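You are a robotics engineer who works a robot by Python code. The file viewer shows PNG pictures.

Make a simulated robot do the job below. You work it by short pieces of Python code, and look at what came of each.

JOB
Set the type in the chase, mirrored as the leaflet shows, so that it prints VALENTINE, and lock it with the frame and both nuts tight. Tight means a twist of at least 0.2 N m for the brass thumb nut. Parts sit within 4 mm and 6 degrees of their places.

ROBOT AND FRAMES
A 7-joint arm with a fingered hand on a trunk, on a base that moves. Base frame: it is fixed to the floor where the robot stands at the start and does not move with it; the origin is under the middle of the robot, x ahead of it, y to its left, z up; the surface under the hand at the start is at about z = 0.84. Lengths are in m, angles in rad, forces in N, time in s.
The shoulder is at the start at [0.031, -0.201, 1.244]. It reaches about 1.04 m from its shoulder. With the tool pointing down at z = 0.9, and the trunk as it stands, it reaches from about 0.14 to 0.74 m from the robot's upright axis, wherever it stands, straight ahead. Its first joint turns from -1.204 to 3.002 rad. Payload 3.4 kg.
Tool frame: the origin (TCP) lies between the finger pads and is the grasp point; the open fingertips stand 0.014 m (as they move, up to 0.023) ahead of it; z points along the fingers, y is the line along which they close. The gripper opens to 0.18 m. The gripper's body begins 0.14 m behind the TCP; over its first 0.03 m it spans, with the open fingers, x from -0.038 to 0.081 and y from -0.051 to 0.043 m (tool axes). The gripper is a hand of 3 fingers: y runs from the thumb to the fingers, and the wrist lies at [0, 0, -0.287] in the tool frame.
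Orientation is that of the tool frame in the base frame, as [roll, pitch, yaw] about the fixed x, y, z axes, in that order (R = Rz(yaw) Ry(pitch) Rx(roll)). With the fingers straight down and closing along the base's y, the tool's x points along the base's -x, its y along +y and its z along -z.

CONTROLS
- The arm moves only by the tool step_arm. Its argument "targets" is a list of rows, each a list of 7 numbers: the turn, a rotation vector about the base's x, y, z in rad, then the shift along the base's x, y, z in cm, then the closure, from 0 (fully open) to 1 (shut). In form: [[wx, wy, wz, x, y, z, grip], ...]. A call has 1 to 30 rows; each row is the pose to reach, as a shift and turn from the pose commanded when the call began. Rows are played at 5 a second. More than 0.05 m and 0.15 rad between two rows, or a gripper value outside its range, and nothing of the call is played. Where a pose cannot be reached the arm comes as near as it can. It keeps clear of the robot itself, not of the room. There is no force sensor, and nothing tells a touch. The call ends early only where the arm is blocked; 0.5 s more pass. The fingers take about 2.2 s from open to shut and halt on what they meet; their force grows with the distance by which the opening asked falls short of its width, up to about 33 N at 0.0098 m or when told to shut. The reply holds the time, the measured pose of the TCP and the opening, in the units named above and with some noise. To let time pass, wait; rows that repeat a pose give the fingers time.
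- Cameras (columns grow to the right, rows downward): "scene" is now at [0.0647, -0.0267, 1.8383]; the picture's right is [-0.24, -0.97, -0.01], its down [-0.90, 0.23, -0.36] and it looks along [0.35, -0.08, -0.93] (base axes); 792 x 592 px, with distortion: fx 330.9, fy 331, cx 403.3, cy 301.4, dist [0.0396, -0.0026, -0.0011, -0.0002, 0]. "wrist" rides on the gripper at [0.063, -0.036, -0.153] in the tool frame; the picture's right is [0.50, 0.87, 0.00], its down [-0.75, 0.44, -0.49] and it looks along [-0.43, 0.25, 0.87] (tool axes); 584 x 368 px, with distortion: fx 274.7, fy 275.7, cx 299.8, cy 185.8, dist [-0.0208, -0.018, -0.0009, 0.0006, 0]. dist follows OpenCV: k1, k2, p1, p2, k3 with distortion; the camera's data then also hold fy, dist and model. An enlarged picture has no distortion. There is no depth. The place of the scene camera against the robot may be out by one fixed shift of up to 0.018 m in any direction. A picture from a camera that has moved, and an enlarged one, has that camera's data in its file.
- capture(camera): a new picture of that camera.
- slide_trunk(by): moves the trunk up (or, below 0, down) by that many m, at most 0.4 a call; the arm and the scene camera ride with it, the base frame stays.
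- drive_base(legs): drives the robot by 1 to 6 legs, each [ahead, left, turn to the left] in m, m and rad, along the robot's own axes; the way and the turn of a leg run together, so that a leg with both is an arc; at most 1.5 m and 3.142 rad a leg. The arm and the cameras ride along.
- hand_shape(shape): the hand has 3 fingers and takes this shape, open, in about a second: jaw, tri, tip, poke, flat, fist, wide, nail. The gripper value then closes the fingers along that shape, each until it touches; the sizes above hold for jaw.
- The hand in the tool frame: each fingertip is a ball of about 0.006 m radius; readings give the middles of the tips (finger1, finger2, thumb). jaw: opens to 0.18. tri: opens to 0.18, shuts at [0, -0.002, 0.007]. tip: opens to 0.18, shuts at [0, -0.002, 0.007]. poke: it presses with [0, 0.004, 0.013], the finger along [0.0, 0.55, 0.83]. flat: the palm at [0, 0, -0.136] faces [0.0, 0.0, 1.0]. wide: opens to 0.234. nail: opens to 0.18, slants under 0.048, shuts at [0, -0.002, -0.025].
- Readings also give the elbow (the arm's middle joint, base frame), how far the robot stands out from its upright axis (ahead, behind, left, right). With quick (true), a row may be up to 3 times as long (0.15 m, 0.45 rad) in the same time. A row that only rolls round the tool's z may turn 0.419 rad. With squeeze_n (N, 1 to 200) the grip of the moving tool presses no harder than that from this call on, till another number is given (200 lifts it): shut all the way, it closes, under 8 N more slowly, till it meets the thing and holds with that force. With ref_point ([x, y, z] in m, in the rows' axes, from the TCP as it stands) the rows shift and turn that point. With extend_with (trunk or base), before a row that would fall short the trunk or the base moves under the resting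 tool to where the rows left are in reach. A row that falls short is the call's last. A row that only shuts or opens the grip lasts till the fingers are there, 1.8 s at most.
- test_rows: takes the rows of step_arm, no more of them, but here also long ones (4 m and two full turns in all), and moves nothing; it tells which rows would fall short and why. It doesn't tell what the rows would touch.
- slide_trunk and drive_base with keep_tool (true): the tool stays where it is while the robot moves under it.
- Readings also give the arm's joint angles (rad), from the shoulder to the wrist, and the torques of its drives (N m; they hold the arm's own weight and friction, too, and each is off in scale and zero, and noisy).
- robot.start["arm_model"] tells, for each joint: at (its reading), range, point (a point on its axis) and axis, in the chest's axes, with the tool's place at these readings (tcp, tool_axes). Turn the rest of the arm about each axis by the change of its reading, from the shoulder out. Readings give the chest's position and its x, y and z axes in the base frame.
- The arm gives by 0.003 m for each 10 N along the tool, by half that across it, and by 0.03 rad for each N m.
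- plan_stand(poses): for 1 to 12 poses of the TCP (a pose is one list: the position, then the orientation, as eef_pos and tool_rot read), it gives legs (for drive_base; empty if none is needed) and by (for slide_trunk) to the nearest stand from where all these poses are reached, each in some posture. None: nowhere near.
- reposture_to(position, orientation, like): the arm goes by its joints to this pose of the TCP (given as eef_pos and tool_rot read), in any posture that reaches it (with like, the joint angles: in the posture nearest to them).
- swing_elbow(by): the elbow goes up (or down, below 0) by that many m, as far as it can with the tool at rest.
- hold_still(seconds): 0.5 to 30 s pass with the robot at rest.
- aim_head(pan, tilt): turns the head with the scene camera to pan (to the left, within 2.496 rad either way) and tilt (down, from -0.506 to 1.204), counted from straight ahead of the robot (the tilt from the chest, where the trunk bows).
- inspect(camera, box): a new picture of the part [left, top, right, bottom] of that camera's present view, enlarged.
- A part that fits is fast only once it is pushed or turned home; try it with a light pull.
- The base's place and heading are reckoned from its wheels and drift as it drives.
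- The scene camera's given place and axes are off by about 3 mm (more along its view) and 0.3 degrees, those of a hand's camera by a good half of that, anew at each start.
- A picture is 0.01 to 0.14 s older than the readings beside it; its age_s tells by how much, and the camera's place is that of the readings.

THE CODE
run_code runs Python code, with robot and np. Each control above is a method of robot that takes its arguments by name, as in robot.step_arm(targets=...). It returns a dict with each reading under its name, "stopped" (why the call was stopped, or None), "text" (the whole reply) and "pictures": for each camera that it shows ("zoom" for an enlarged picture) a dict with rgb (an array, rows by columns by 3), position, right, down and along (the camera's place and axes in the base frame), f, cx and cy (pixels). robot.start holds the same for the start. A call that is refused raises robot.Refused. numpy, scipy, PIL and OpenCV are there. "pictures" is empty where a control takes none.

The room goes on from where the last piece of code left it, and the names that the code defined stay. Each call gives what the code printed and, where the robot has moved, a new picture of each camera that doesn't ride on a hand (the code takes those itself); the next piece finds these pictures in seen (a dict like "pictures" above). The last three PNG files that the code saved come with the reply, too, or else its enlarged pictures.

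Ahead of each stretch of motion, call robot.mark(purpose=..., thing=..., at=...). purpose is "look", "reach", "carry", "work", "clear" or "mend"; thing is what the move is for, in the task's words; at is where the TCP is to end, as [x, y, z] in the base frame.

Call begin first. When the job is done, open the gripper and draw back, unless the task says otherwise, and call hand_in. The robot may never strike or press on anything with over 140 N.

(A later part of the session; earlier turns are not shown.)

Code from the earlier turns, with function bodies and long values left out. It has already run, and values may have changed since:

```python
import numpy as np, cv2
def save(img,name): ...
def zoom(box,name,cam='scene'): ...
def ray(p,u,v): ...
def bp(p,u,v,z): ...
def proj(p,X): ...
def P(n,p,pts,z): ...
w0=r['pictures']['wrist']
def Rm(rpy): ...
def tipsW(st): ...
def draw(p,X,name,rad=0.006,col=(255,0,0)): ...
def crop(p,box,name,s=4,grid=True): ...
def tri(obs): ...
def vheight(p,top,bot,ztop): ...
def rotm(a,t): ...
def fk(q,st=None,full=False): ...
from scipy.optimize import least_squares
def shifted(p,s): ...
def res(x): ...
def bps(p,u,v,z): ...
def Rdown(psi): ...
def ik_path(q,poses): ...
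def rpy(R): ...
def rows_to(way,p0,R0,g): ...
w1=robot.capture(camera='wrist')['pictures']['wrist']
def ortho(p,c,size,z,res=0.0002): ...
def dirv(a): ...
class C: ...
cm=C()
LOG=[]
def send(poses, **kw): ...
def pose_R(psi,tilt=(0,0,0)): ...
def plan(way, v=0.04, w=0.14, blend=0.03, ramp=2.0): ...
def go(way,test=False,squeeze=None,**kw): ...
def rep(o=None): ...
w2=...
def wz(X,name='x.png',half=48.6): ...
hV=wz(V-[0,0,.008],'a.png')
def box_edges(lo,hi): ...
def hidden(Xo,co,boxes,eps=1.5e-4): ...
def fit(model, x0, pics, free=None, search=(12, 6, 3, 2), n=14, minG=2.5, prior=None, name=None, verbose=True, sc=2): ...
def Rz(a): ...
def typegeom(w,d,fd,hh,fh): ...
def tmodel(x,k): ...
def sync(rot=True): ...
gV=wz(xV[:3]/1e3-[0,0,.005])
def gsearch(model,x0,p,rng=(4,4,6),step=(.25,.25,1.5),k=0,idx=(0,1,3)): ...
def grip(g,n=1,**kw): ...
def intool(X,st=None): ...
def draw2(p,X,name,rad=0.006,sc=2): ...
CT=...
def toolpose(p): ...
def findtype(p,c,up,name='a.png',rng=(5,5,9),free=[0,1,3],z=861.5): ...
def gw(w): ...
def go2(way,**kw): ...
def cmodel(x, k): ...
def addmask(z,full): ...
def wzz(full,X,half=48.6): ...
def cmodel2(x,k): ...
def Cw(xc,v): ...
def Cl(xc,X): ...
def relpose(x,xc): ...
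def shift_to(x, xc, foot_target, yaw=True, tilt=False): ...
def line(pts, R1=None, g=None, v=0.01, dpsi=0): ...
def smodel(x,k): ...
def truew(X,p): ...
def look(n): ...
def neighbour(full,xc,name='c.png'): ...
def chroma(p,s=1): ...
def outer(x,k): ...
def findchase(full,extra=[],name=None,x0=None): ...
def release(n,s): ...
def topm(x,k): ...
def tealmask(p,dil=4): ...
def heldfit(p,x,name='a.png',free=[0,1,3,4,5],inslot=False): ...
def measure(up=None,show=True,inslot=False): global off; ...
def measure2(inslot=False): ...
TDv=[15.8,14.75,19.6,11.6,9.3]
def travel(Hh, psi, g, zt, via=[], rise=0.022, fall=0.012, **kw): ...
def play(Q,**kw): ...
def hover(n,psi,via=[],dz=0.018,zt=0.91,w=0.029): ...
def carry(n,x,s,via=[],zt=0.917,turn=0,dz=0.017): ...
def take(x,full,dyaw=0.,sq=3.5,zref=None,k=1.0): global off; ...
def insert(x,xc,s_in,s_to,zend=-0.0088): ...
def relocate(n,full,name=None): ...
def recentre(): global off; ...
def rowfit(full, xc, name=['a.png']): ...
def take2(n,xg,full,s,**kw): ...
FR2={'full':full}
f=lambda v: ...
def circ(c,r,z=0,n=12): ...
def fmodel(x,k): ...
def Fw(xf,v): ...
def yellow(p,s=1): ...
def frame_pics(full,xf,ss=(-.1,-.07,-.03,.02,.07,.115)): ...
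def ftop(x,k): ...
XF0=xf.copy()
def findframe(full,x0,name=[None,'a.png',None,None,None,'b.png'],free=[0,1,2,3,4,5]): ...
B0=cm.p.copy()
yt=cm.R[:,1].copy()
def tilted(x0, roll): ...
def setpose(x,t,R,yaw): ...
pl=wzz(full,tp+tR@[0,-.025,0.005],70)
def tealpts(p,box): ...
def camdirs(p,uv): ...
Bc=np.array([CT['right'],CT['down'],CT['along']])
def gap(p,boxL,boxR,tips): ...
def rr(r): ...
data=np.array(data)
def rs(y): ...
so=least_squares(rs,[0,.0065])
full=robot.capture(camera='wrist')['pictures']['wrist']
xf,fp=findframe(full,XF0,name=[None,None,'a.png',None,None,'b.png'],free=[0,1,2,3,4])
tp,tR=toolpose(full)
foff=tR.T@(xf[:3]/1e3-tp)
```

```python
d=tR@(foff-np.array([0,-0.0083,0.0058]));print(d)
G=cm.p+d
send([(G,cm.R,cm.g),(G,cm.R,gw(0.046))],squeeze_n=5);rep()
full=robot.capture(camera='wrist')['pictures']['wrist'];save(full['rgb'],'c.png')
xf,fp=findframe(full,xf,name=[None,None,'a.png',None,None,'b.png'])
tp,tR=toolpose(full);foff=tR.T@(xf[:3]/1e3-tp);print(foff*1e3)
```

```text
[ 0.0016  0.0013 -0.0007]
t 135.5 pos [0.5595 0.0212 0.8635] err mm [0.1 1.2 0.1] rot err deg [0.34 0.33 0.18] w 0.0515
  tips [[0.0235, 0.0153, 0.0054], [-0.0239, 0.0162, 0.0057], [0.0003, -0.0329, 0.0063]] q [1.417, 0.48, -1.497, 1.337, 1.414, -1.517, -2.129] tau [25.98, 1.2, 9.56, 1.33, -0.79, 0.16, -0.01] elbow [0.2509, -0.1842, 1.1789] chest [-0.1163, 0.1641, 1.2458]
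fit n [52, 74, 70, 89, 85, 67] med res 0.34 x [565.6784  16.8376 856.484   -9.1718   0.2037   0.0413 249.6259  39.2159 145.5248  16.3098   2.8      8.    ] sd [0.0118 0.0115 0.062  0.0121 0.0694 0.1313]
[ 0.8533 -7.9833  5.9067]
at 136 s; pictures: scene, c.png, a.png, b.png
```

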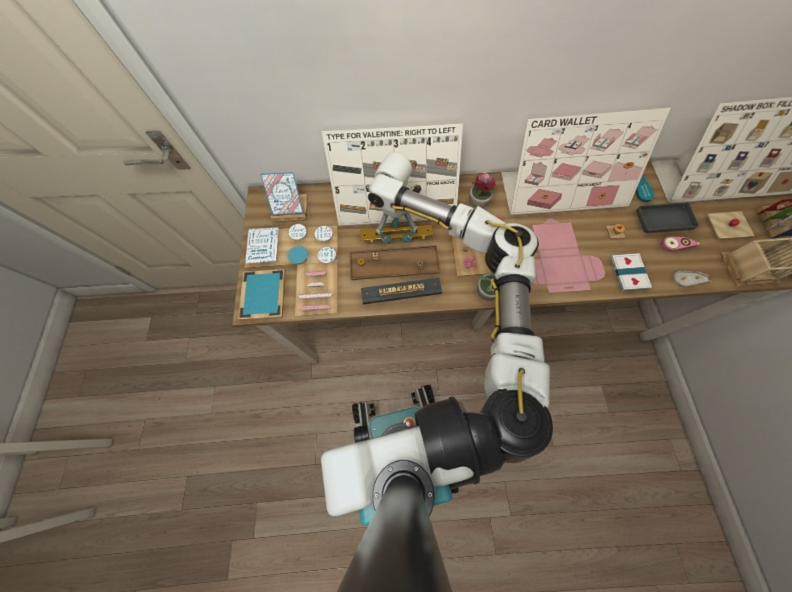

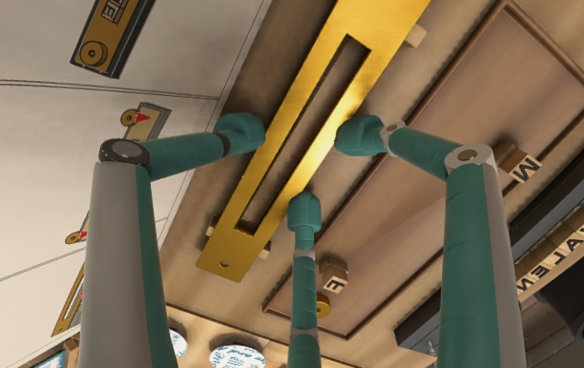

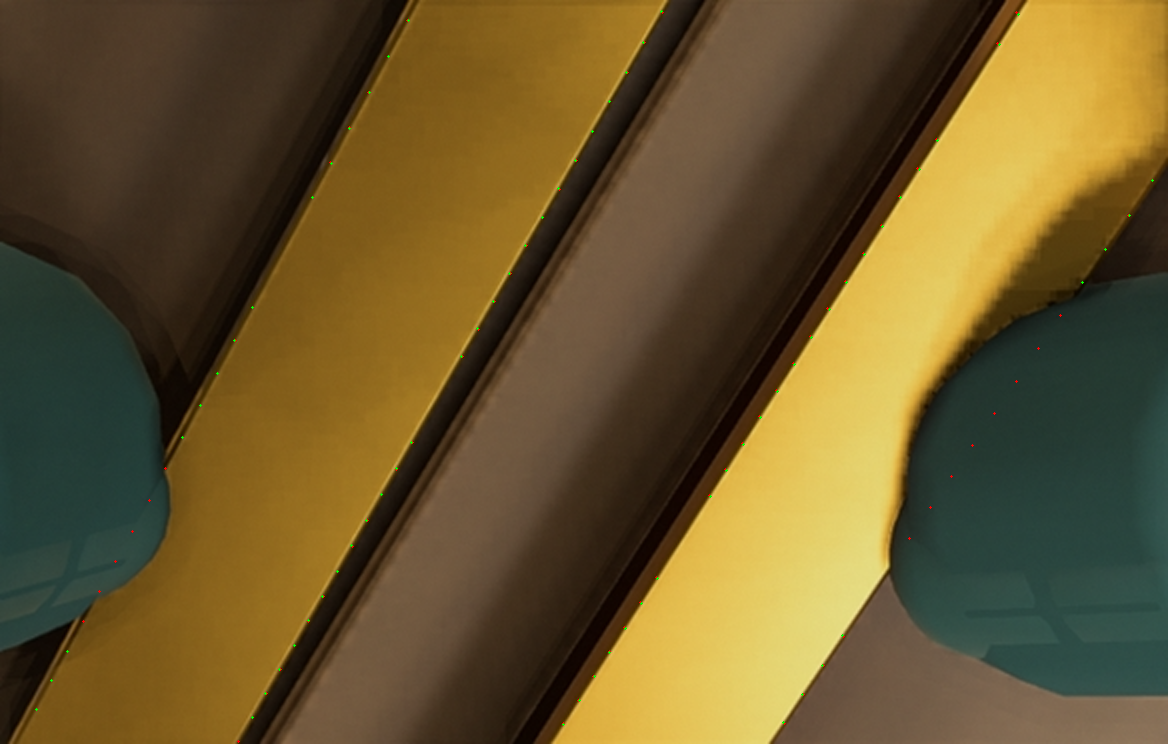

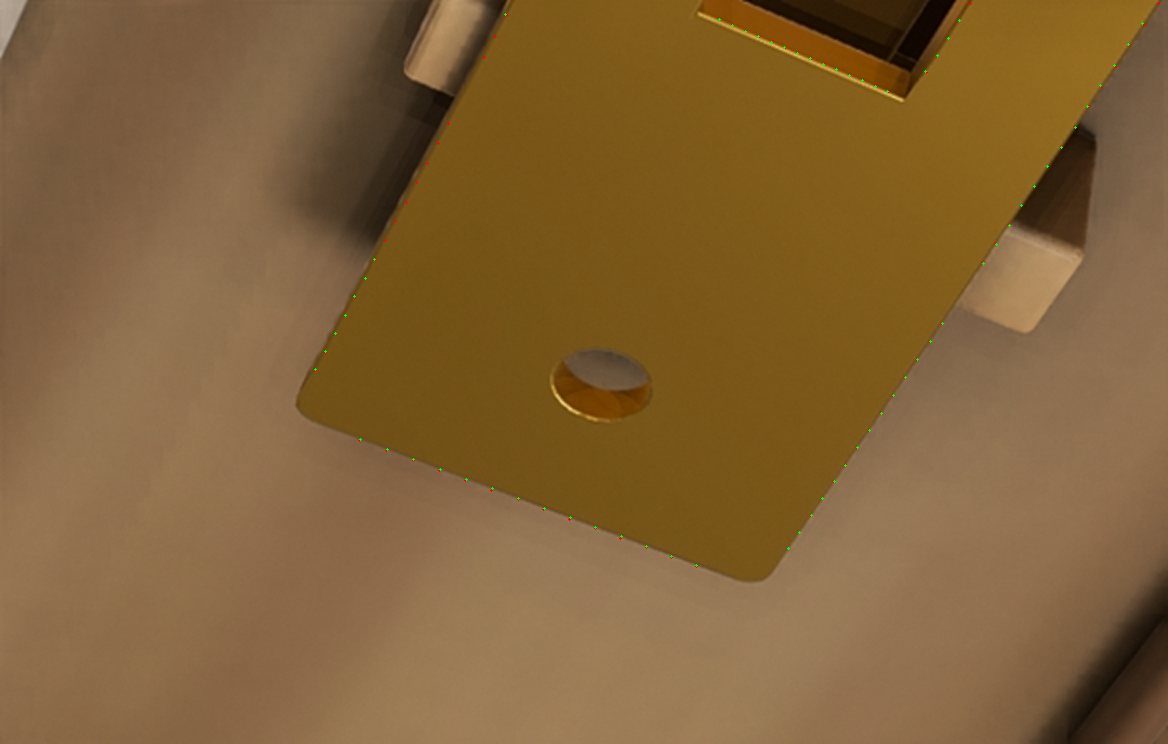

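```python
robot.mark(purpose='carry',thing='frame',at=[0.3425,0.0525,0.872])
send([(cm.p+[0,0,.002],cm.R,cm.g),(cm.p+[0,0,.006],cm.R,cm.g)]);rep()
full=robot.capture(camera='wrist')['pictures']['wrist'];save(full['rgb'],'c.png')
tp,tR=toolpose(full);x0=xf.copy();x0[:3]=(tp+tR@foff)*1e3
xf,fp=findframe(full,x0,name=[None,None,'a.png',None,None,'b.png'])
foff=tR.T@(xf[:3]/1e3-tp);print(foff*1e3)
```

```text
t 137.5 pos [0.5588 0.0208 0.8697] err mm [-0.6  0.8  0.3] rot err deg [0.38 0.2  0.01] w 0.0465
  tips [[0.0251, 0.0135, 0.0081], [-0.0254, 0.014, 0.0065], [-0.0002, -0.0293, 0.007]] q [1.422, 0.483, -1.494, 1.346, 1.415, -1.524, -2.122] tau [23.88, 1.94, 8.71, 0.77, -0.73, -0.11, -0.01] elbow [0.2489, -0.1811, 1.1773] chest [-0.1165, 0.1644, 1.2458]
fit n [56, 73, 68, 97, 88, 46] med res 0.31 x [566.5688  17.0571 856.2529  -9.3224   0.4953   0.6748 249.6259  39.2159 145.5248  16.3098   2.8      8.    ] sd [0.0145 0.0124 0.0865 0.0111 0.0775 0.1646]
[ 0.8964 -9.5562 12.1357]
at 137 s; pictures: scene, c.png, a.png, b.png
```

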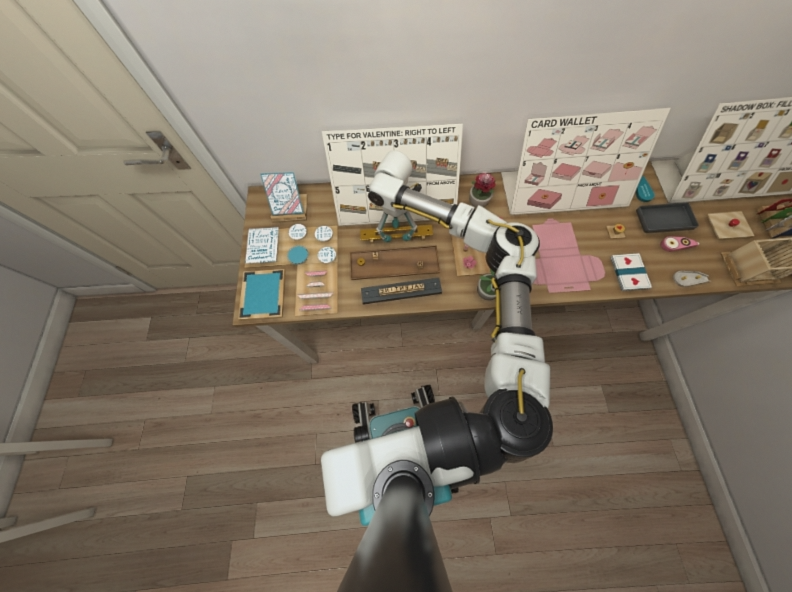

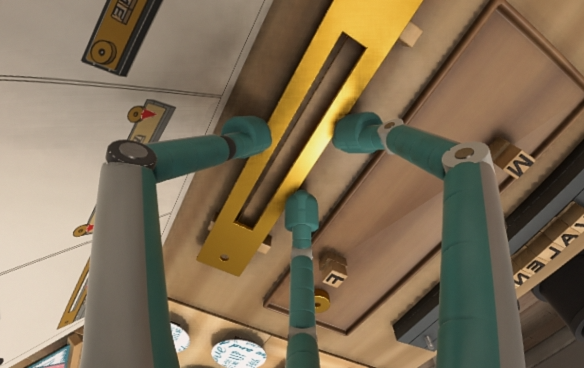

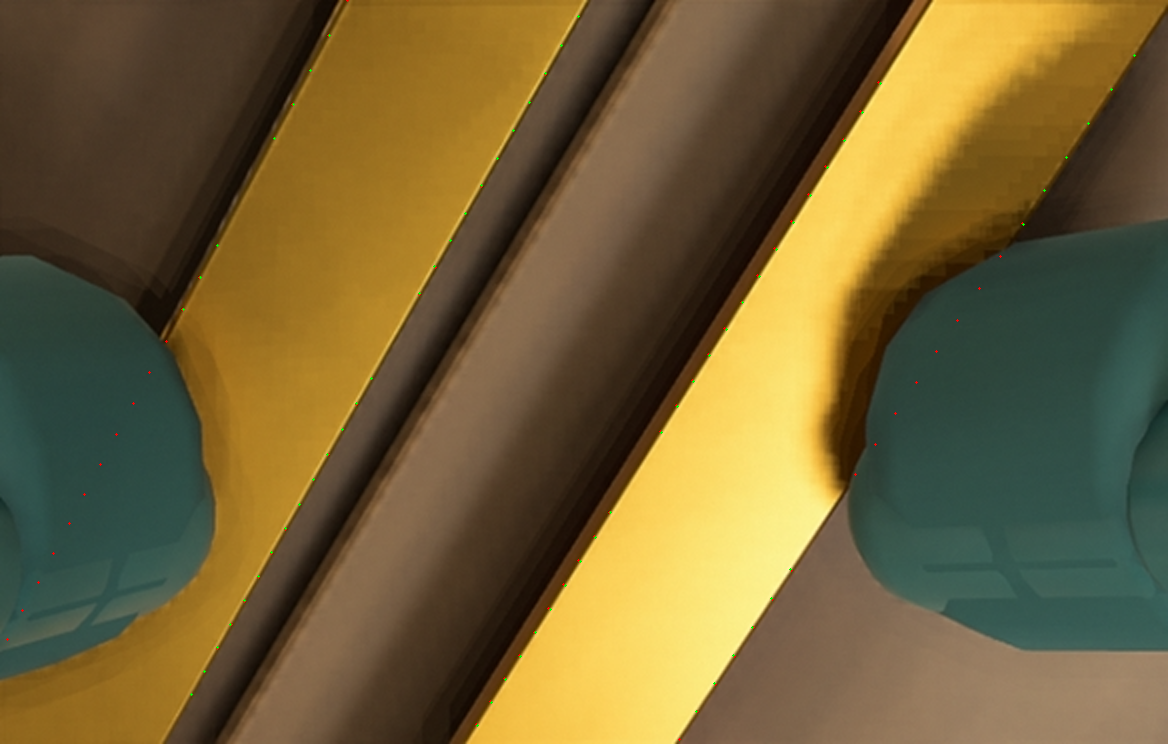

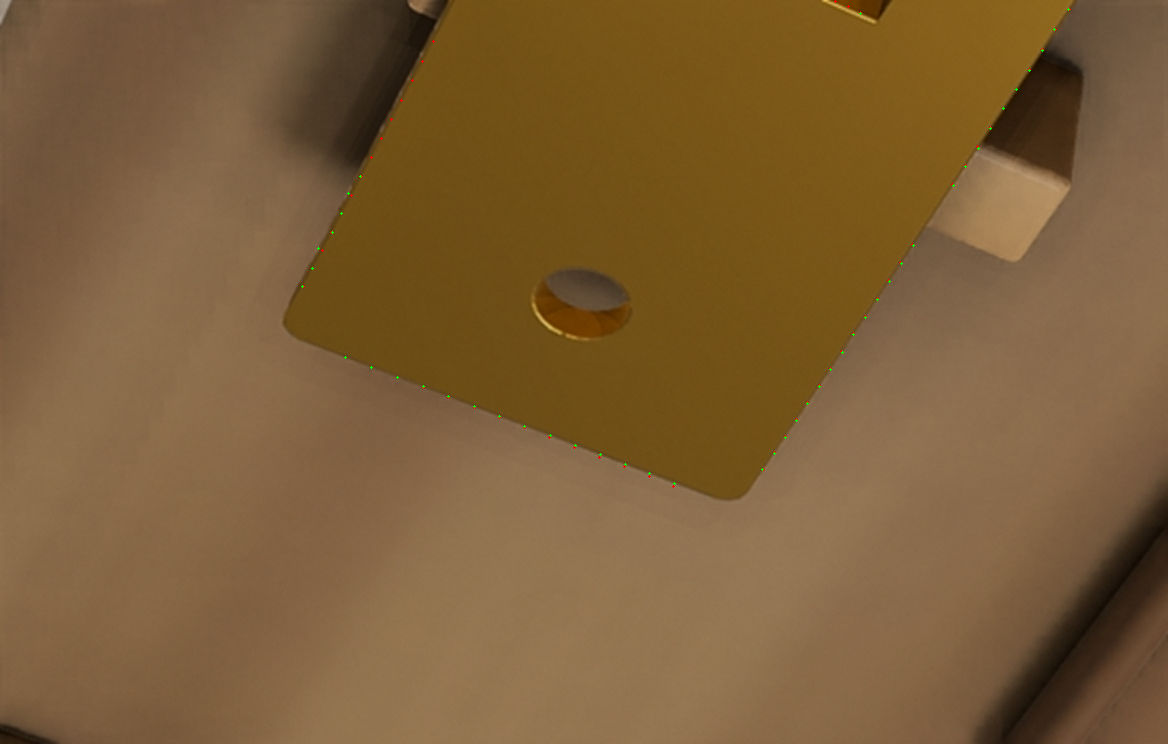

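```python
import inspect as _i
w=robot.capture(camera='wrist'); full=w['pictures']['wrist']
s=robot.capture(camera='scene')
from PIL import Image
Image.fromarray(full['rgb']).resize((1168,736),Image.LANCZOS).save('w.png')
Image.fromarray(s['pictures']['scene']['rgb']).save('s.png')
print(w['text'])
print(cm.p,cm.psi,cm.g)
```

```text
taken
[0.5594 0.02   0.8694] 260.811098867511 0.7444444444444445
at 137 s; pictures: w.png, s.png
```

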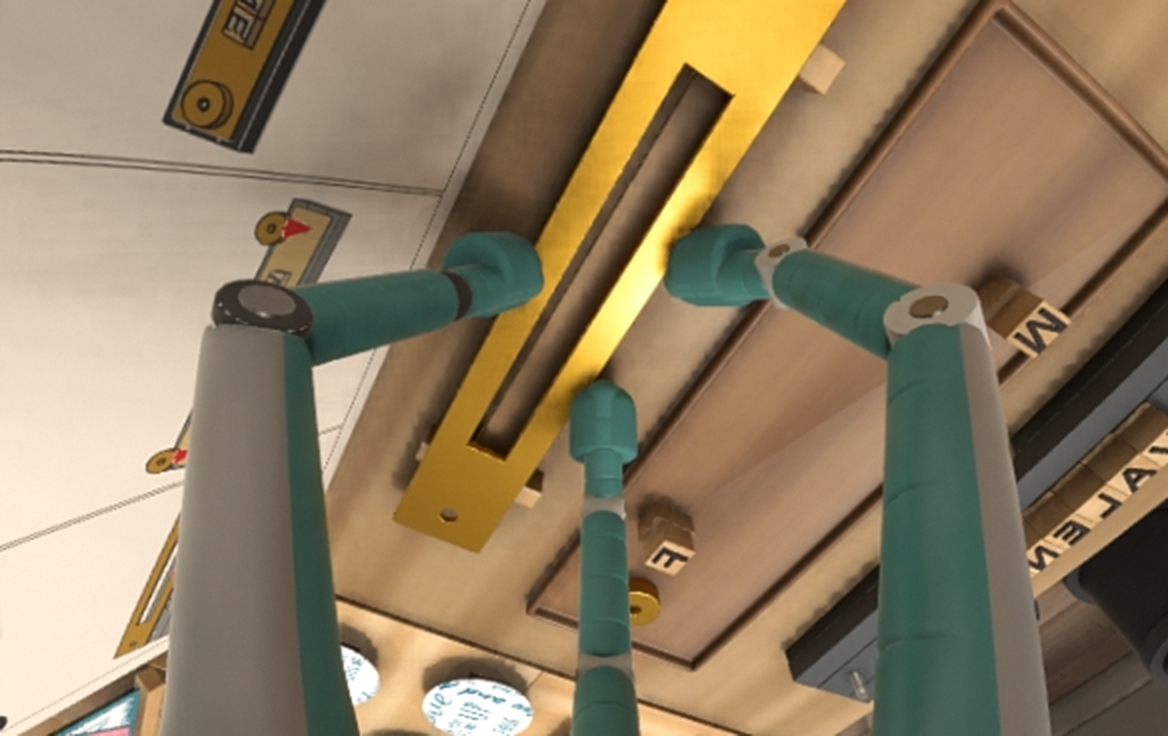

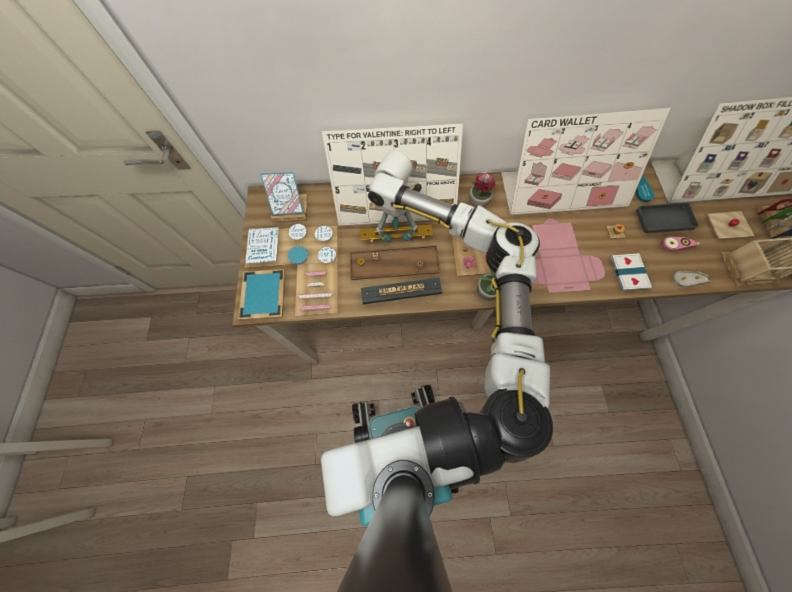

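```python
for o in LOG[-9:]:
    print(o['text'][:900].replace('\n',' | '));print()
print(LOG[-1].keys())
xf2,fp=findframe(full,xf)
tp,tR=toolpose(full)
print(xf2[:6], tR.T@(xf2[:3]/1000-tp)*1000)
```

```text
time_s: 123.6 | eef_pos: [0.3594, 0.1217, 0.8737] | tool_rot: [3.108, -0.005, -2.183] | width: 0.0169 | shape: jaw | fingertips: [[0.0114, 0.007, 0.0075], [-0.0067, 0.0049, 0.0049], [0.0007, -0.0131, 0.0058]] | joint angles: [1.36, 0.595, -1.513, 2.059, 1.381, -1.587, -1.07] | joint torques: [20.21, 0.39, 9.82, 1.38, -0.84, 0.11, -0.05] | elbow: [0.2281, -0.2216, 1.1627] | joints allow a turn about the tool's z of: [4.189, -1.92] | trunk travel left (down, up): [-0.351, 0.192] | robot x, y, heading: [-0.1297, 0.1682, 0.0] | stands out: [0.554, 0.289, 0.262, 0.461] | chest position: [-0.1161, 0.1661, 1.2436] | chest axes: [[0.9992, 0.0012, -0.0392], [-0.0011, 1.0, 0.0033], [0.0392, -0.0033, 0.9992]] | head pan, tilt: [-0.246, 1.201]

time_s: 124.9 | eef_pos: [0.3593, 0.1218, 0.8735] | tool_rot: [3.108, -0.005, -2.183] | width: 0.0254 | shape: jaw | fingertips: [[0.0164, 0.0093, 0.0069], [-0.0151, 0.0087, 0.0066], [-0.0003, -0.0192, 0.0074]] | joint angles: [1.36, 0.593, -1.513, 2.059, 1.379, -1.587, -1.07] | joint torques: [20.29, 0.96, 9.85, 1.77, -0.62, 0.0, -0.03] | elbow: [0.2281, -0.2216, 1.1627] | joints allow a turn about the tool's z of: [4.189, -1.92] | trunk travel left (down, up): [-0.351, 0.192] | robot x, y, heading: [-0.1297, 0.1682, 0.0] | stands out: [0.556, 0.289, 0.262, 0.461] | chest position: [-0.1161, 0.1661, 1.2436] | chest axes: [[0.9992, 0.0012, -0.0392], [-0.0011, 1.0, 0.0033], [0.0392, -0.0033, 0.9992]] | head pan, tilt: [-0.246, 1.201]

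time_s: 127.8 | eef_pos: [0.5603, 0.0156, 0.8828] | tool_rot: [3.135, 0.005, -1.728] | width: 0.0681 | shape: jaw | fingertips: [[0.0347, 0.0208, 0.0071], [-0.0344, 0.0197, 0.0074], [-0.0004, -0.0403, 0.0076]] | joint angles: [1.445, 0.49, -1.496, 1.346, 1.436, -1.539, -2.131] | joint torques: [25.5, 1.28, 9.29, 0.96, -0.73, 0.09, -0.04] | elbow: [0.2466, -0.1842, 1.1918] | joints allow a turn about the tool's z of: [5.236, -0.873] | trunk travel left (down, up): [-0.351, 0.192] | robot x, y, heading: [-0.1297, 0.1682, 0.0] | stands out: [0.775, 0.288, 0.262, 0.434] | chest position: [-0.1161, 0.1641, 1.2458] | chest axes: [[0.9992, 0.0012, -0.0397], [-0.0011, 1.0, 0.0035], [0.0397, -0.0035, 0.9992]] | head pan, tilt: [-0.246, 1.201]

time_s: 130.5 | eef_pos: [0.5579, 0.0171, 0.8607] | tool_rot: [3.135, 0.005, -1.728] | width: 0.0248 | shape: jaw | fingertips: [[0.0081, 0.0064, 0.0044], [-0.009, 0.0059, 0.0055], [-0.0001, -0.0155, 0.0048]] | joint angles: [1.414, 0.485, -1.503, 1.34, 1.414, -1.511, -2.129] | joint torques: [25.28, 0.28, 9.41, 0.71, -0.81, 0.11, -0.09] | elbow: [0.2498, -0.1846, 1.1782] | joints allow a turn about the tool's z of: [5.236, -0.873] | trunk travel left (down, up): [-0.351, 0.192] | robot x, y, heading: [-0.1297, 0.1682, 0.0] | stands out: [0.762, 0.288, 0.262, 0.431] | chest position: [-0.1163, 0.1641, 1.2458] | chest axes: [[0.9992, 0.0012, -0.0396], [-0.0011, 1.0, 0.0035], [0.0396, -0.0034, 0.9992]] | head pan, tilt: [-0.246, 1.201]

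time_s: 131.3 | eef_pos: [0.5599, 0.0178, 0.8603] | tool_rot: [3.134, 0.005, -1.728] | width: 0.0212 | shape: jaw | fingertips: [[0.0121, 0.0068, 0.006], [-0.012, 0.0071, 0.0064], [-0.0003, -0.0172, 0.0072]] | joint angles: [1.414, 0.48, -1.503, 1.332, 1.414, -1.511, -2.135] | joint torques: [26.76, 0.32, 9.65, 1.17, -0.72, 0.02, -0.04] | elbow: [0.2491, -0.1806, 1.1782] | joints allow a turn about the tool's z of: [5.236, -0.873] | trunk travel left (down, up): [-0.351, 0.192] | robot x, y, heading: [-0.1297, 0.1682, 0.0] | stands out: [0.763, 0.288, 0.262, 0.43] | chest position: [-0.1161, 0.1641, 1.2457] | chest axes: [[0.9992, 0.0012, -0.0398], [-0.001, 1.0, 0.0035], [0.0398, -0.0035, 0.9992]] | head pan, tilt: [-0.246, 1.201]

time_s: 132.9 | eef_pos: [0.5613, 0.0181, 0.8606] | tool_rot: [3.135, 0.005, -1.728] | width: 0.0429 | shape: jaw | fingertips: [[0.0173, 0.0124, 0.0062], [-0.0177, 0.0124, 0.006], [0.0004, -0.0285, 0.0064]] | joint angles: [1.415, 0.476, -1.501, 1.326, 1.414, -1.511, -2.136] | joint torques: [26.97, 1.44, 10.25, 0.87, -0.8, 0.04, -0.09] | elbow: [0.2492, -0.1804, 1.1787] | joints allow a turn about the tool's z of: [5.236, -0.873] | trunk travel left (down, up): [-0.351, 0.192] | robot x, y, heading: [-0.1297, 0.1682, 0.0] | stands out: [0.771, 0.288, 0.262, 0.429] | chest position: [-0.1159, 0.1641, 1.2457] | chest axes: [[0.9992, 0.0012, -0.04], [-0.0011, 1.0, 0.0035], [0.04, -0.0035, 0.9992]] | head pan, tilt: [-0.246, 1.201]

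time_s: 134.2 | eef_pos: [0.5587, 0.0167, 0.8637] | tool_rot: [3.135, 0.005, -1.728] | width: 0.072 | shape: jaw | fingertips: [[0.0362, 0.0211, 0.0082], [-0.0366, 0.0209, 0.0067], [0.0003, -0.0413, 0.0068]] | joint angles: [1.417, 0.487, -1.497, 1.346, 1.414, -1.518, -2.128] | joint torques: [26.31, 0.64, 9.62, 0.92, -0.62, -0.03, -0.08] | elbow: [0.2518, -0.186, 1.1797] | joints allow a turn about the tool's z of: [5.236, -0.873] | trunk travel left (down, up): [-0.351, 0.192] | robot x, y, heading: [-0.1297, 0.1682, 0.0] | stands out: [0.773, 0.288, 0.262, 0.433] | chest position: [-0.1162, 0.1641, 1.2458] | chest axes: [[0.9992, 0.0012, -0.0397], [-0.0011, 1.0, 0.0035], [0.0397, -0.0035, 0.9992]] | head pan, tilt: [-0.246, 1.201]

time_s: 135.5 | eef_pos: [0.5595, 0.0212, 0.8635] | tool_rot: [3.135, 0.005, -1.728] | width: 0.0515 | shape: jaw | fingertips: [[0.0235, 0.0153, 0.0054], [-0.0239, 0.0162, 0.0057], [0.0003, -0.0329, 0.0063]] | joint angles: [1.417, 0.48, -1.497, 1.337, 1.414, -1.517, -2.129] | joint torques: [25.98, 1.2, 9.56, 1.33, -0.79, 0.16, -0.01] | elbow: [0.2509, -0.1842, 1.1789] | joints allow a turn about the tool's z of: [5.236, -0.873] | trunk travel left (down, up): [-0.351, 0.192] | robot x, y, heading: [-0.1297, 0.1682, 0.0] | stands out: [0.77, 0.288, 0.262, 0.43] | chest position: [-0.1163, 0.1641, 1.2458] | chest axes: [[0.9992, 0.0012, -0.0396], [-0.001, 1.0, 0.0035], [0.0396, -0.0035, 0.9992]] | head pan, tilt: [-0.246, 1.201]

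time_s: 137.5 | eef_pos: [0.5588, 0.0208, 0.8697] | tool_rot: [3.137, 0.006, -1.731] | width: 0.0465 | shape: jaw | fingertips: [[0.0251, 0.0135, 0.0081], [-0.0254, 0.014, 0.0065], [-0.0002, -0.0293, 0.007]] | joint angles: [1.422, 0.483, -1.494, 1.346, 1.415, -1.524, -2.122] | joint torques: [23.88, 1.94, 8.71, 0.77, -0.73, -0.11, -0.01] | elbow: [0.2489, -0.1811, 1.1773] | joints allow a turn about the tool's z of: [5.236, -0.873] | trunk travel left (down, up): [-0.351, 0.192] | robot x, y, heading: [-0.1297, 0.1682, 0.0] | stands out: [0.768, 0.288, 0.262, 0.431] | chest position: [-0.1165, 0.1644, 1.2458] | chest axes: [[0.9992, 0.0012, -0.0394], [-0.0011, 1.0, 0.0033], [0.0394, -0.0032, 0.9992]] | head pan, tilt: [-0.246, 1.201]

dict_keys(['stopped', 'text', 'time_s', 'eef_pos', 'tool_rot', 'width', 'shape', 'fingertips', 'joint angles', 'joint torques', 'elbow', "joints allow a turn about the tool's z of", 'trunk travel left (down, up)', 'robot x, y, heading', 'stands out', 'chest position', 'chest axes', 'head pan, tilt', 'pictures'])
fit n [56, 76, 68, 90, 88, 63] med res 0.29 x [566.5807  17.0632 856.3299  -9.3331   0.4703   0.3254 249.6259  39.2159 145.5248  16.3098   2.8      8.    ] sd [0.0101 0.0107 0.0556 0.0096 0.0616 0.1394]
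[566.5807  17.0632 856.3299  -9.3331   0.4703   0.3254] [ 0.8881 -9.5666 12.0586]
at 137 s; pictures: a.png, b.png
```

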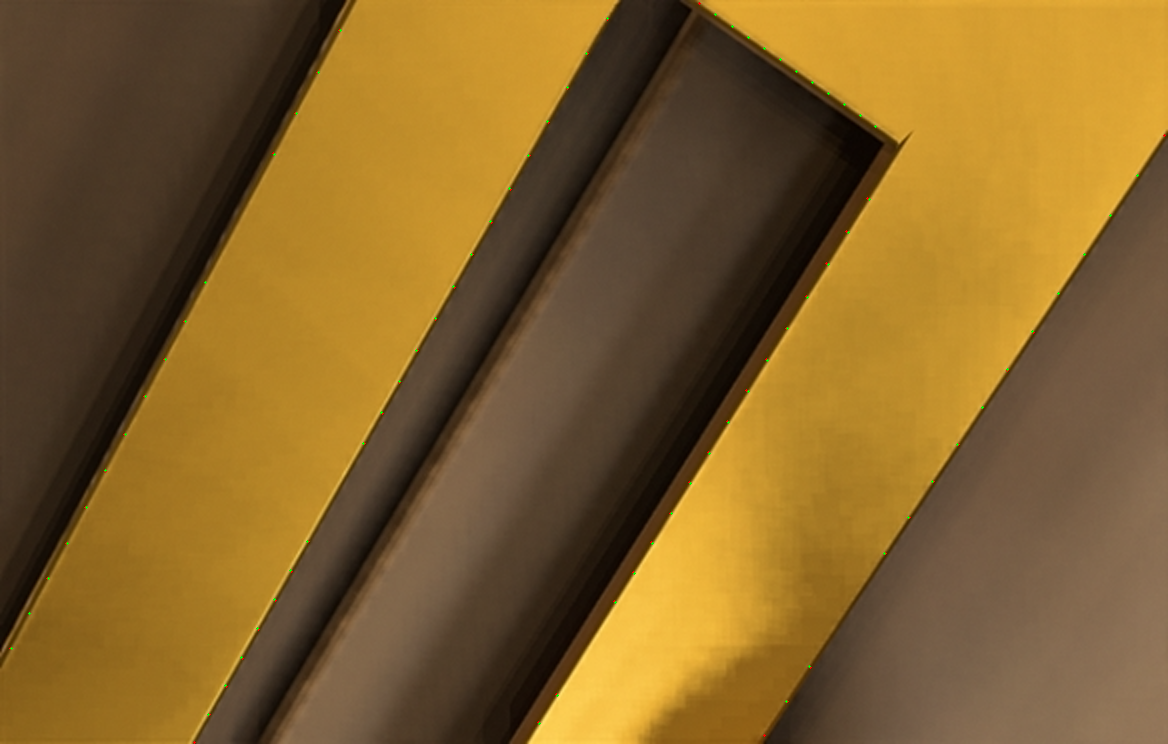

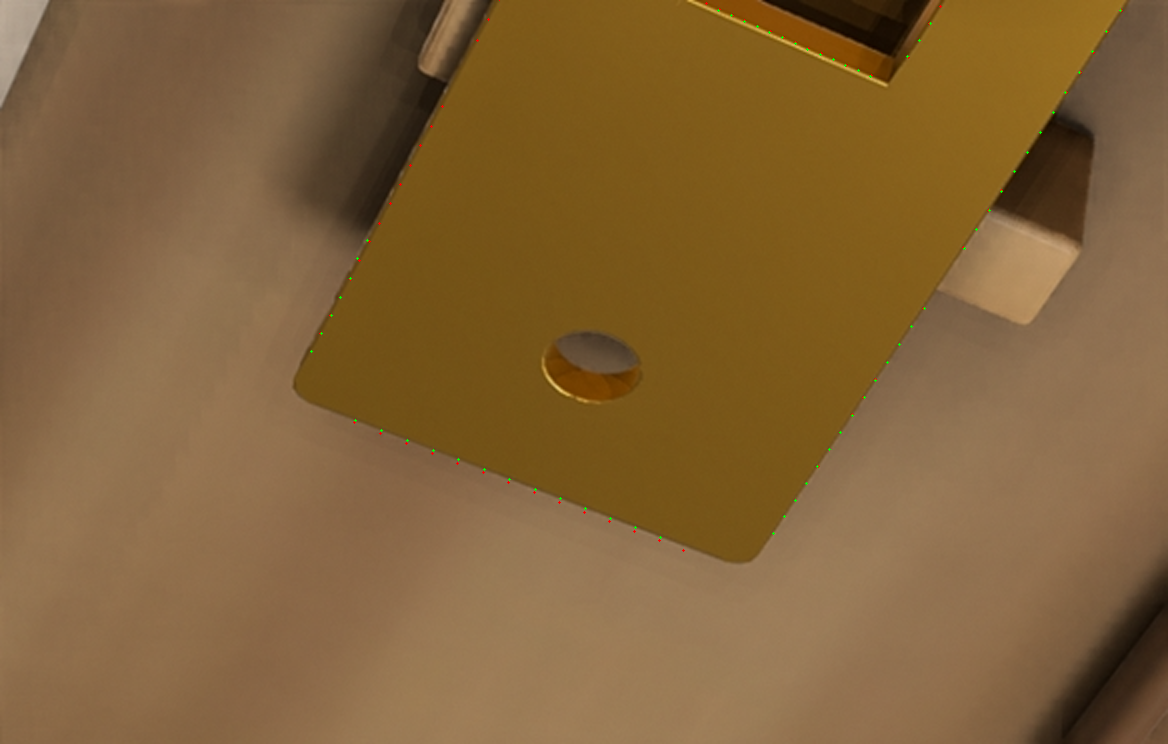

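```python
tp,tR=toolpose(full)
tips=[np.array([0.0251,0.0145,0.007]),np.array([-0.0251,0.0145,0.007]),np.array([0,-0.029,0.007])]
import cv2
for k,t in enumerate(tips):
    X=tp+tR@t
    z=wzz(full,X)
    im=z['rgb'].copy()
    u,v=proj(z,X)[0]
    d=np.linalg.norm(X-z['position'])
    # ball outline
    a=(X-z['position'])/d;e1=np.cross(a,[0,0,1.]);e1/=np.linalg.norm(e1);e2=np.cross(a,e1)
    for th in np.linspace(0,2*np.pi,60):
        q=proj(z,X+0.006*(np.cos(th)*e1+np.sin(th)*e2))[0]
        cv2.circle(im,(int(q[0]),int(q[1])),2,(255,0,0),-1)
    cv2.circle(im,(int(u),int(v)),4,(255,255,0),-1)
    save(im,f't{k}.png')
```

```text
at 137 s; pictures: t0.png, t1.png, t2.png
```

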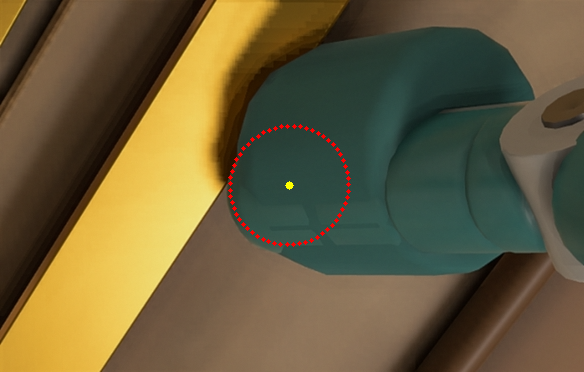

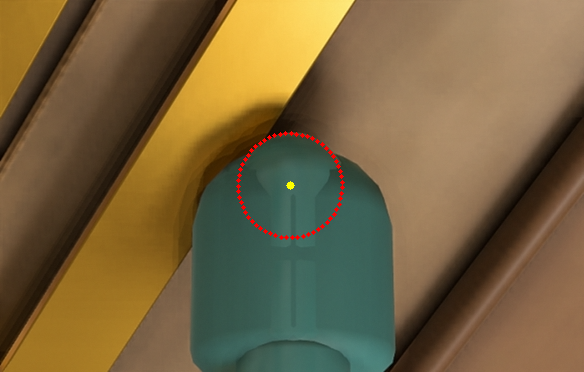

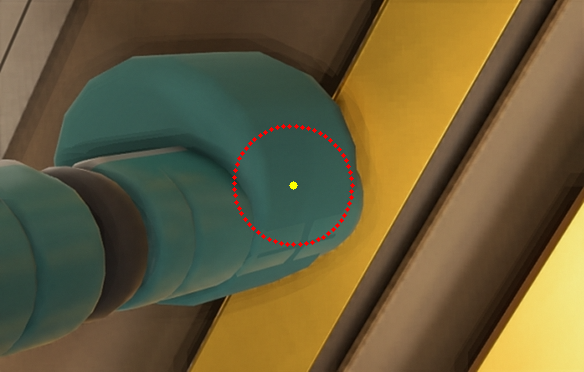

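```python
for o in LOG:
    T=np.array(o['fingertips'])*1000
    print(o['time_s'],np.round(o['eef_pos'],4),round(o['width']*1000,1),T.round(1).tolist(),'gap',round((T[0,1]+T[1,1])/2-T[2,1],1))
print(TDv)
```

```text
7.0 [ 0.5484 -0.1474  0.9203] 29.2 [[17.8, 10.8, 6.8], [-17.8, 11.2, 8.2], [-0.4, -20.9, 6.6]] gap 31.9
8.5 [ 0.5563 -0.1438  0.8658] 29.2 [[17.8, 10.8, 6.8], [-17.8, 11.2, 8.2], [-0.4, -20.9, 6.6]] gap 31.9
10.1 [ 0.5562 -0.1438  0.8657] 13.5 [[12.3, 3.0, 6.2], [-11.4, 3.7, 6.4], [-0.1, -4.5, 3.7]] gap 7.8
11.4 [ 0.561  -0.147   0.8663] 27.8 [[16.8, 8.5, 7.0], [-16.5, 9.2, 7.1], [0.5, -18.1, 6.4]] gap 27.0
13.2 [ 0.5606 -0.1466  0.8666] 17.2 [[12.0, 3.9, 5.0], [-10.9, 2.9, 6.5], [0.0, -6.2, 3.3]] gap 9.6
14.7 [ 0.5606 -0.1465  0.8666] 27.1 [[17.1, 9.4, 7.6], [-17.1, 8.7, 6.9], [0.0, -18.6, 7.6]] gap 27.6
16.0 [ 0.5606 -0.1465  0.8666] 16.8 [[13.8, 6.3, 7.2], [-12.2, 5.2, 6.4], [0.4, -11.1, 5.6]] gap 16.8
22.1 [ 0.3505 -0.011   0.8989] 15.8 [[13.0, 7.3, 6.9], [-12.6, 6.0, 7.3], [0.4, -11.1, 5.6]] gap 17.8
23.6 [ 0.3478 -0.01    0.8838] 15.8 [[13.0, 7.3, 6.9], [-12.6, 6.0, 7.3], [0.4, -11.1, 5.6]] gap 17.8
25.0 [ 0.3479 -0.0116  0.8736] 15.2 [[13.0, 7.3, 6.9], [-12.6, 6.0, 7.3], [0.4, -11.1, 5.6]] gap 17.8
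26.3 [ 0.3479 -0.0118  0.8733] 28.7 [[17.9, 9.9, 6.8], [-17.6, 9.6, 7.9], [-0.1, -19.3, 7.1]] gap 29.0
28.5 [ 0.2792 -0.117   0.8803] 28.7 [[17.9, 9.9, 6.8], [-17.6, 9.6, 7.9], [-0.1, -19.3, 7.1]] gap 29.0
30.6 [ 0.2805 -0.1158  0.8632] 15.8 [[11.0, 8.5, 6.9], [-7.0, 4.3, 5.5], [0.5, -12.8, 6.8]] gap 19.2
32.6 [0.3471 0.0121 0.8967] 15.8 [[11.2, 8.0, 6.8], [-7.0, 4.3, 5.5], [0.6, -14.3, 7.1]] gap 20.5
34.1 [0.3465 0.0081 0.8729] 15.9 [[11.2, 6.6, 7.0], [-7.0, 4.3, 5.5], [0.6, -14.3, 7.1]] gap 19.8
35.8 [0.347  0.0083 0.8714] 31.2 [[15.6, 9.2, 5.9], [-14.7, 9.1, 6.1], [0.4, -22.2, 6.1]] gap 31.4
38.5 [ 0.3223 -0.1321  0.8804] 29.3 [[18.0, 10.9, 6.2], [-17.9, 11.1, 6.8], [-0.2, -20.6, 6.1]] gap 31.6
40.5 [ 0.323  -0.1333  0.8639] 15.1 [[10.7, 8.7, 6.7], [-6.6, 4.3, 6.1], [0.1, -13.7, 7.1]] gap 20.2
43.3 [0.3476 0.0273 0.8952] 14.3 [[12.1, 7.0, 7.5], [-7.7, 4.1, 6.3], [0.1, -13.7, 7.1]] gap 19.2
45.1 [0.348  0.0245 0.8728] 15.2 [[11.5, 6.6, 7.0], [-7.2, 5.2, 6.3], [0.1, -13.7, 7.1]] gap 19.6
46.3 [0.3491 0.0243 0.8727] 30.0 [[19.2, 11.5, 6.7], [-16.9, 10.6, 6.8], [0.8, -21.3, 6.9]] gap 32.4
51.8 [ 0.5007 -0.1468  0.8851] 25.4 [[17.0, 10.3, 7.2], [-16.6, 9.9, 7.5], [0.7, -19.5, 6.7]] gap 29.6
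53.7 [ 0.4989 -0.144   0.8632] 17.1 [[12.6, 7.7, 6.6], [-8.4, 4.9, 5.8], [-0.2, -12.5, 5.8]] gap 18.8
59.1 [0.3518 0.0395 0.8978] 14.7 [[11.3, 7.0, 7.1], [-8.4, 5.5, 6.2], [0.1, -12.0, 6.3]] gap 18.2
60.7 [0.3519 0.04   0.8723] 15.0 [[11.6, 8.6, 7.1], [-8.7, 5.4, 6.0], [0.1, -12.0, 6.3]] gap 19.0
62.1 [0.3514 0.0378 0.8727] 29.9 [[17.6, 10.6, 6.2], [-17.6, 9.7, 6.3], [0.3, -22.2, 7.5]] gap 32.4
66.4 [0.306  0.1825 0.8823] 24.7 [[17.5, 10.1, 6.5], [-16.9, 9.6, 8.4], [0.2, -19.6, 7.9]] gap 29.4
68.4 [0.3038 0.1795 0.8625] 14.1 [[12.3, 9.0, 7.4], [-6.8, 4.4, 6.4], [0.4, -11.1, 7.4]] gap 17.8
72.5 [0.3524 0.0594 0.8971] 13.7 [[13.1, 8.1, 6.9], [-6.8, 4.4, 6.4], [-0.5, -12.2, 6.8]] gap 18.5
74.3 [0.3532 0.0557 0.8726] 13.3 [[13.1, 8.1, 6.9], [-7.7, 5.2, 5.6], [-0.5, -12.2, 6.8]] gap 18.8
76.0 [0.3536 0.0554 0.8713] 28.6 [[13.9, 7.8, 6.1], [-11.5, 7.5, 5.2], [0.4, -18.7, 5.9]] gap 26.4
78.7 [0.3603 0.2363 0.8834] 28.0 [[18.6, 9.1, 6.9], [-18.2, 9.2, 7.0], [0.3, -20.2, 7.0]] gap 29.4
80.7 [0.3614 0.2405 0.8642] 16.0 [[10.9, 7.7, 7.4], [-6.8, 3.7, 4.8], [0.1, -13.1, 5.6]] gap 18.8
83.3 [0.3526 0.0736 0.899 ] 15.5 [[12.2, 6.4, 6.9], [-6.8, 3.7, 4.8], [0.1, -13.7, 7.3]] gap 18.8
84.7 [0.3529 0.0709 0.8743] 15.4 [[12.2, 6.4, 6.9], [-7.2, 4.5, 6.5], [0.1, -13.7, 7.3]] gap 19.2
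85.9 [0.3542 0.0722 0.8751] 28.4 [[18.3, 9.8, 7.1], [-16.8, 10.5, 6.8], [0.3, -20.2, 7.2]] gap 30.4
88.6 [0.4437 0.2594 0.887 ] 28.7 [[17.5, 10.1, 7.5], [-16.8, 10.5, 6.8], [0.3, -20.2, 7.2]] gap 30.5
90.7 [0.444  0.2591 0.8672] 16.7 [[10.8, 8.3, 7.2], [-7.9, 4.2, 5.0], [-0.4, -14.3, 7.3]] gap 20.6
93.4 [0.3535 0.0904 0.8982] 15.6 [[11.8, 7.1, 7.3], [-6.6, 5.1, 5.6], [-0.4, -14.3, 7.3]] gap 20.4
94.9 [0.3544 0.0883 0.8746] 15.5 [[11.8, 7.1, 7.3], [-6.6, 5.1, 5.6], [-0.4, -14.3, 7.3]] gap 20.4
96.2 [0.3556 0.0881 0.8741] 29.4 [[18.3, 10.7, 7.1], [-17.2, 10.1, 6.6], [-0.1, -20.2, 7.2]] gap 30.6
101.6 [0.5911 0.1822 0.8851] 27.7 [[17.3, 10.4, 7.4], [-17.2, 10.1, 6.6], [-0.1, -20.2, 7.2]] gap 30.4
103.8 [0.596  0.1784 0.8651] 16.0 [[10.6, 7.2, 7.3], [-7.0, 3.7, 5.6], [0.1, -14.2, 7.3]] gap 19.7
109.1 [0.3566 0.1083 0.8981] 15.9 [[12.2, 7.1, 6.5], [-7.0, 3.7, 5.6], [0.1, -14.2, 7.3]] gap 19.6
110.7 [0.3576 0.1034 0.8731] 15.7 [[10.5, 6.3, 7.1], [-7.0, 3.7, 5.6], [0.1, -14.2, 7.3]] gap 19.2
112.0 [0.357  0.103  0.8741] 29.3 [[18.0, 11.5, 7.4], [-17.2, 8.6, 6.8], [0.2, -20.2, 6.8]] gap 30.2
115.9 [0.5412 0.1998 0.8847] 26.2 [[16.1, 9.8, 6.9], [-17.2, 8.6, 6.8], [0.6, -19.0, 7.4]] gap 28.2
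117.7 [0.536  0.1996 0.8632] 17.3 [[10.8, 7.6, 6.8], [-6.7, 4.9, 4.9], [0.7, -13.1, 5.8]] gap 19.4
121.3 [0.3567 0.1198 0.8997] 16.9 [[11.4, 7.0, 7.5], [-6.7, 4.9, 4.9], [0.7, -13.1, 5.8]] gap 19.0
122.6 [0.3589 0.1223 0.8845] 16.9 [[11.4, 7.0, 7.5], [-6.7, 4.9, 4.9], [0.7, -13.1, 5.8]] gap 19.0
123.6 [0.3594 0.1217 0.8737] 16.9 [[11.4, 7.0, 7.5], [-6.7, 4.9, 4.9], [0.7, -13.1, 5.8]] gap 19.0
124.9 [0.3593 0.1218 0.8735] 25.4 [[16.4, 9.3, 6.9], [-15.1, 8.7, 6.6], [-0.3, -19.2, 7.4]] gap 28.2
127.8 [0.5603 0.0156 0.8828] 68.1 [[34.7, 20.8, 7.1], [-34.4, 19.7, 7.4], [-0.4, -40.3, 7.6]] gap 60.6
130.5 [0.5579 0.0171 0.8607] 24.8 [[8.1, 6.4, 4.4], [-9.0, 5.9, 5.5], [-0.1, -15.5, 4.8]] gap 21.6
131.3 [0.5599 0.0178 0.8603] 21.2 [[12.1, 6.8, 6.0], [-12.0, 7.1, 6.4], [-0.3, -17.2, 7.2]] gap 24.2
132.9 [0.5613 0.0181 0.8606] 42.9 [[17.3, 12.4, 6.2], [-17.7, 12.4, 6.0], [0.4, -28.5, 6.4]] gap 40.9
134.2 [0.5587 0.0167 0.8637] 72.0 [[36.2, 21.1, 8.2], [-36.6, 20.9, 6.7], [0.3, -41.3, 6.8]] gap 62.3
135.5 [0.5595 0.0212 0.8635] 51.5 [[23.5, 15.3, 5.4], [-23.9, 16.2, 5.7], [0.3, -32.9, 6.3]] gap 48.6
137.5 [0.5588 0.0208 0.8697] 46.5 [[25.1, 13.5, 8.1], [-25.4, 14.0, 6.5], [-0.2, -29.3, 7.0]] gap 43.0
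[15.8, 14.75, 19.6, 11.6, 9.3]
at 137 s; pictures: none, as the robot has not moved
```

```python
Hg=cm.p+[0,0,-0.0086]
robot.mark(purpose='mend',thing='frame',at=[float(v) for v in Hg])
p0=cm.p.copy()
o=send([(p0,cm.R,gw(0.068)),(p0+[0,0,-0.004],cm.R,gw(0.068)),(p0+[0,0,-0.0076],cm.R,gw(0.068)),(Hg,cm.R,gw(0.068))],squeeze_n=5)
def fstate(x0,name=[None]*6):
    full=robot.capture(camera='wrist')['pictures']['wrist']
    x,fp=findframe(full,x0,name=name)
    tp,tR=toolpose(full)
    off=tR.T@(x[:3]/1000-tp)*1000
    print('frame',x[:6].round(2),'in tool',off.round(2),'tp',tp.round(4))
    return x,off,full
xf,foff,full=fstate(xf2)
print(o['eef_pos'],o['fingertips'])
save(np.array(Image.fromarray(full['rgb']).resize((1168,736),Image.LANCZOS)),'w.png')
```

```text
fit n [50, 69, 84, 102, 88, 57] med res 0.32 x [567.2098  16.8321 855.7938  -9.2647   0.1923   0.0209 249.6259  39.2159 145.5248  16.3098   2.8      8.    ] sd [0.0145 0.0118 0.0665 0.0155 0.0712 0.1173]
frame [567.21  16.83 855.79  -9.26   0.19   0.02] in tool [ 0.81 -9.28  2.18] tp [0.5582 0.0192 0.858 ]
[0.5584, 0.0196, 0.8592] [[0.0352, 0.0207, 0.0067], [-0.0348, 0.0198, 0.0072], [0.0003, -0.0412, 0.0075]]
at 139 s; pictures: scene, w.png
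```

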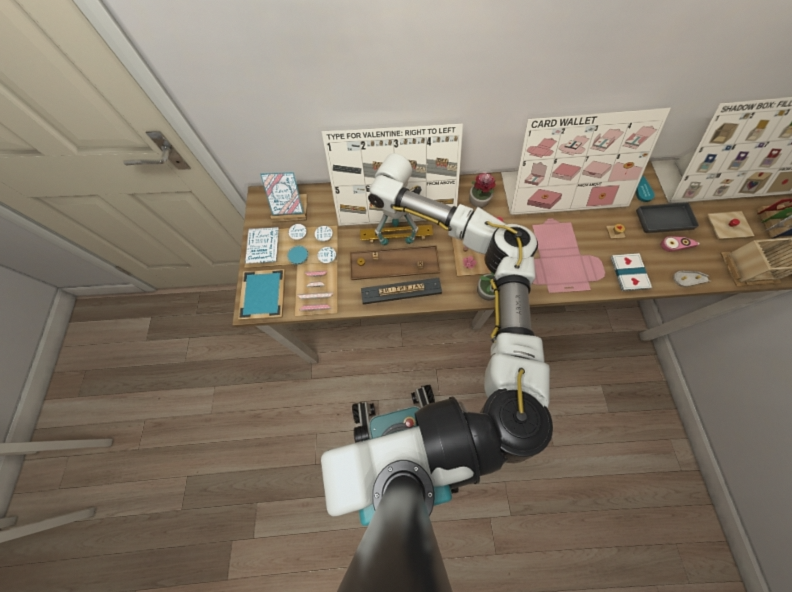

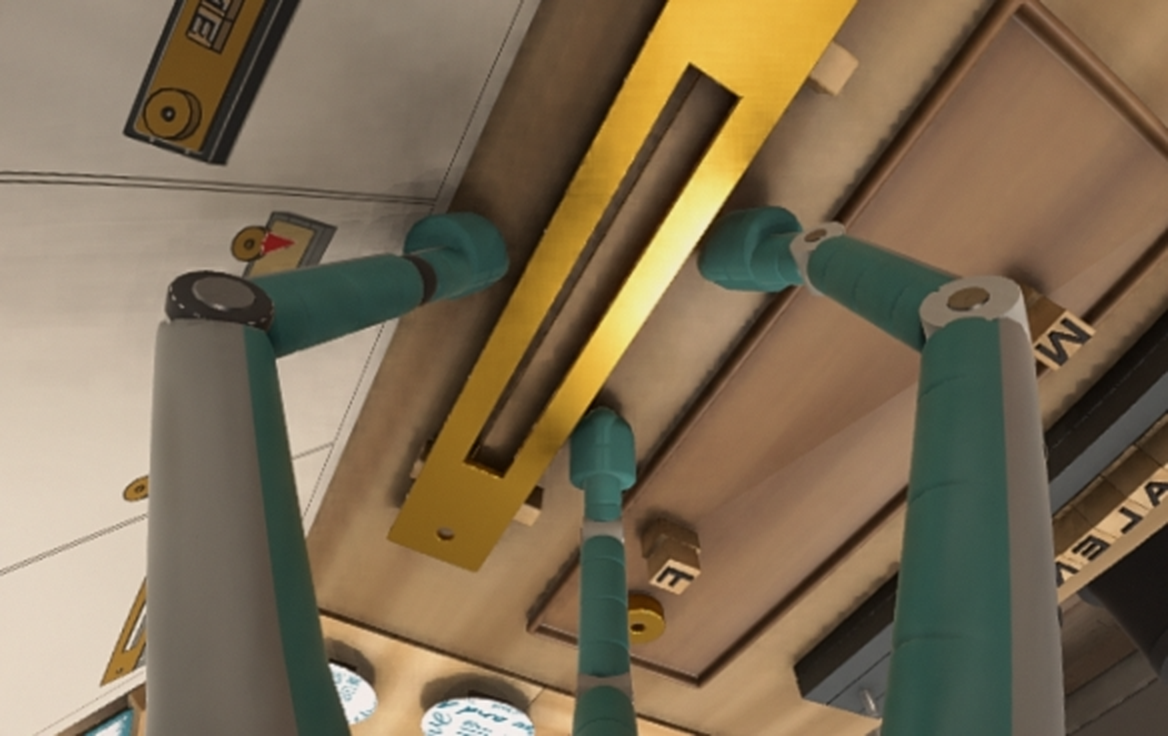

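```python
o=send([(cm.p+[0,0,0.0013],cm.R,gw(0.061))])
xf,foff,full=fstate(xf)
print(o['eef_pos'],o['fingertips'])
```

```text
fit n [52, 70, 74, 96, 83, 64] med res 0.32 x [568.0677  16.6985 856.4925  -9.3432   0.4099   0.255  249.6259  39.2159 145.5248  16.3098   2.8      8.    ] sd [0.01   0.0106 0.0539 0.0098 0.0594 0.1266]
frame [568.07  16.7  856.49  -9.34   0.41   0.26] in tool [ 0.49 -8.89  3.85] tp [0.5594 0.0186 0.8604]
[0.5603, 0.0187, 0.8626] [[0.0269, 0.0164, 0.0074], [-0.029, 0.0174, 0.0073], [-0.0007, -0.0351, 0.0071]]
at 140 s; pictures: scene, 566_zoom.png, 567_zoom.png, 568_zoom.png
```

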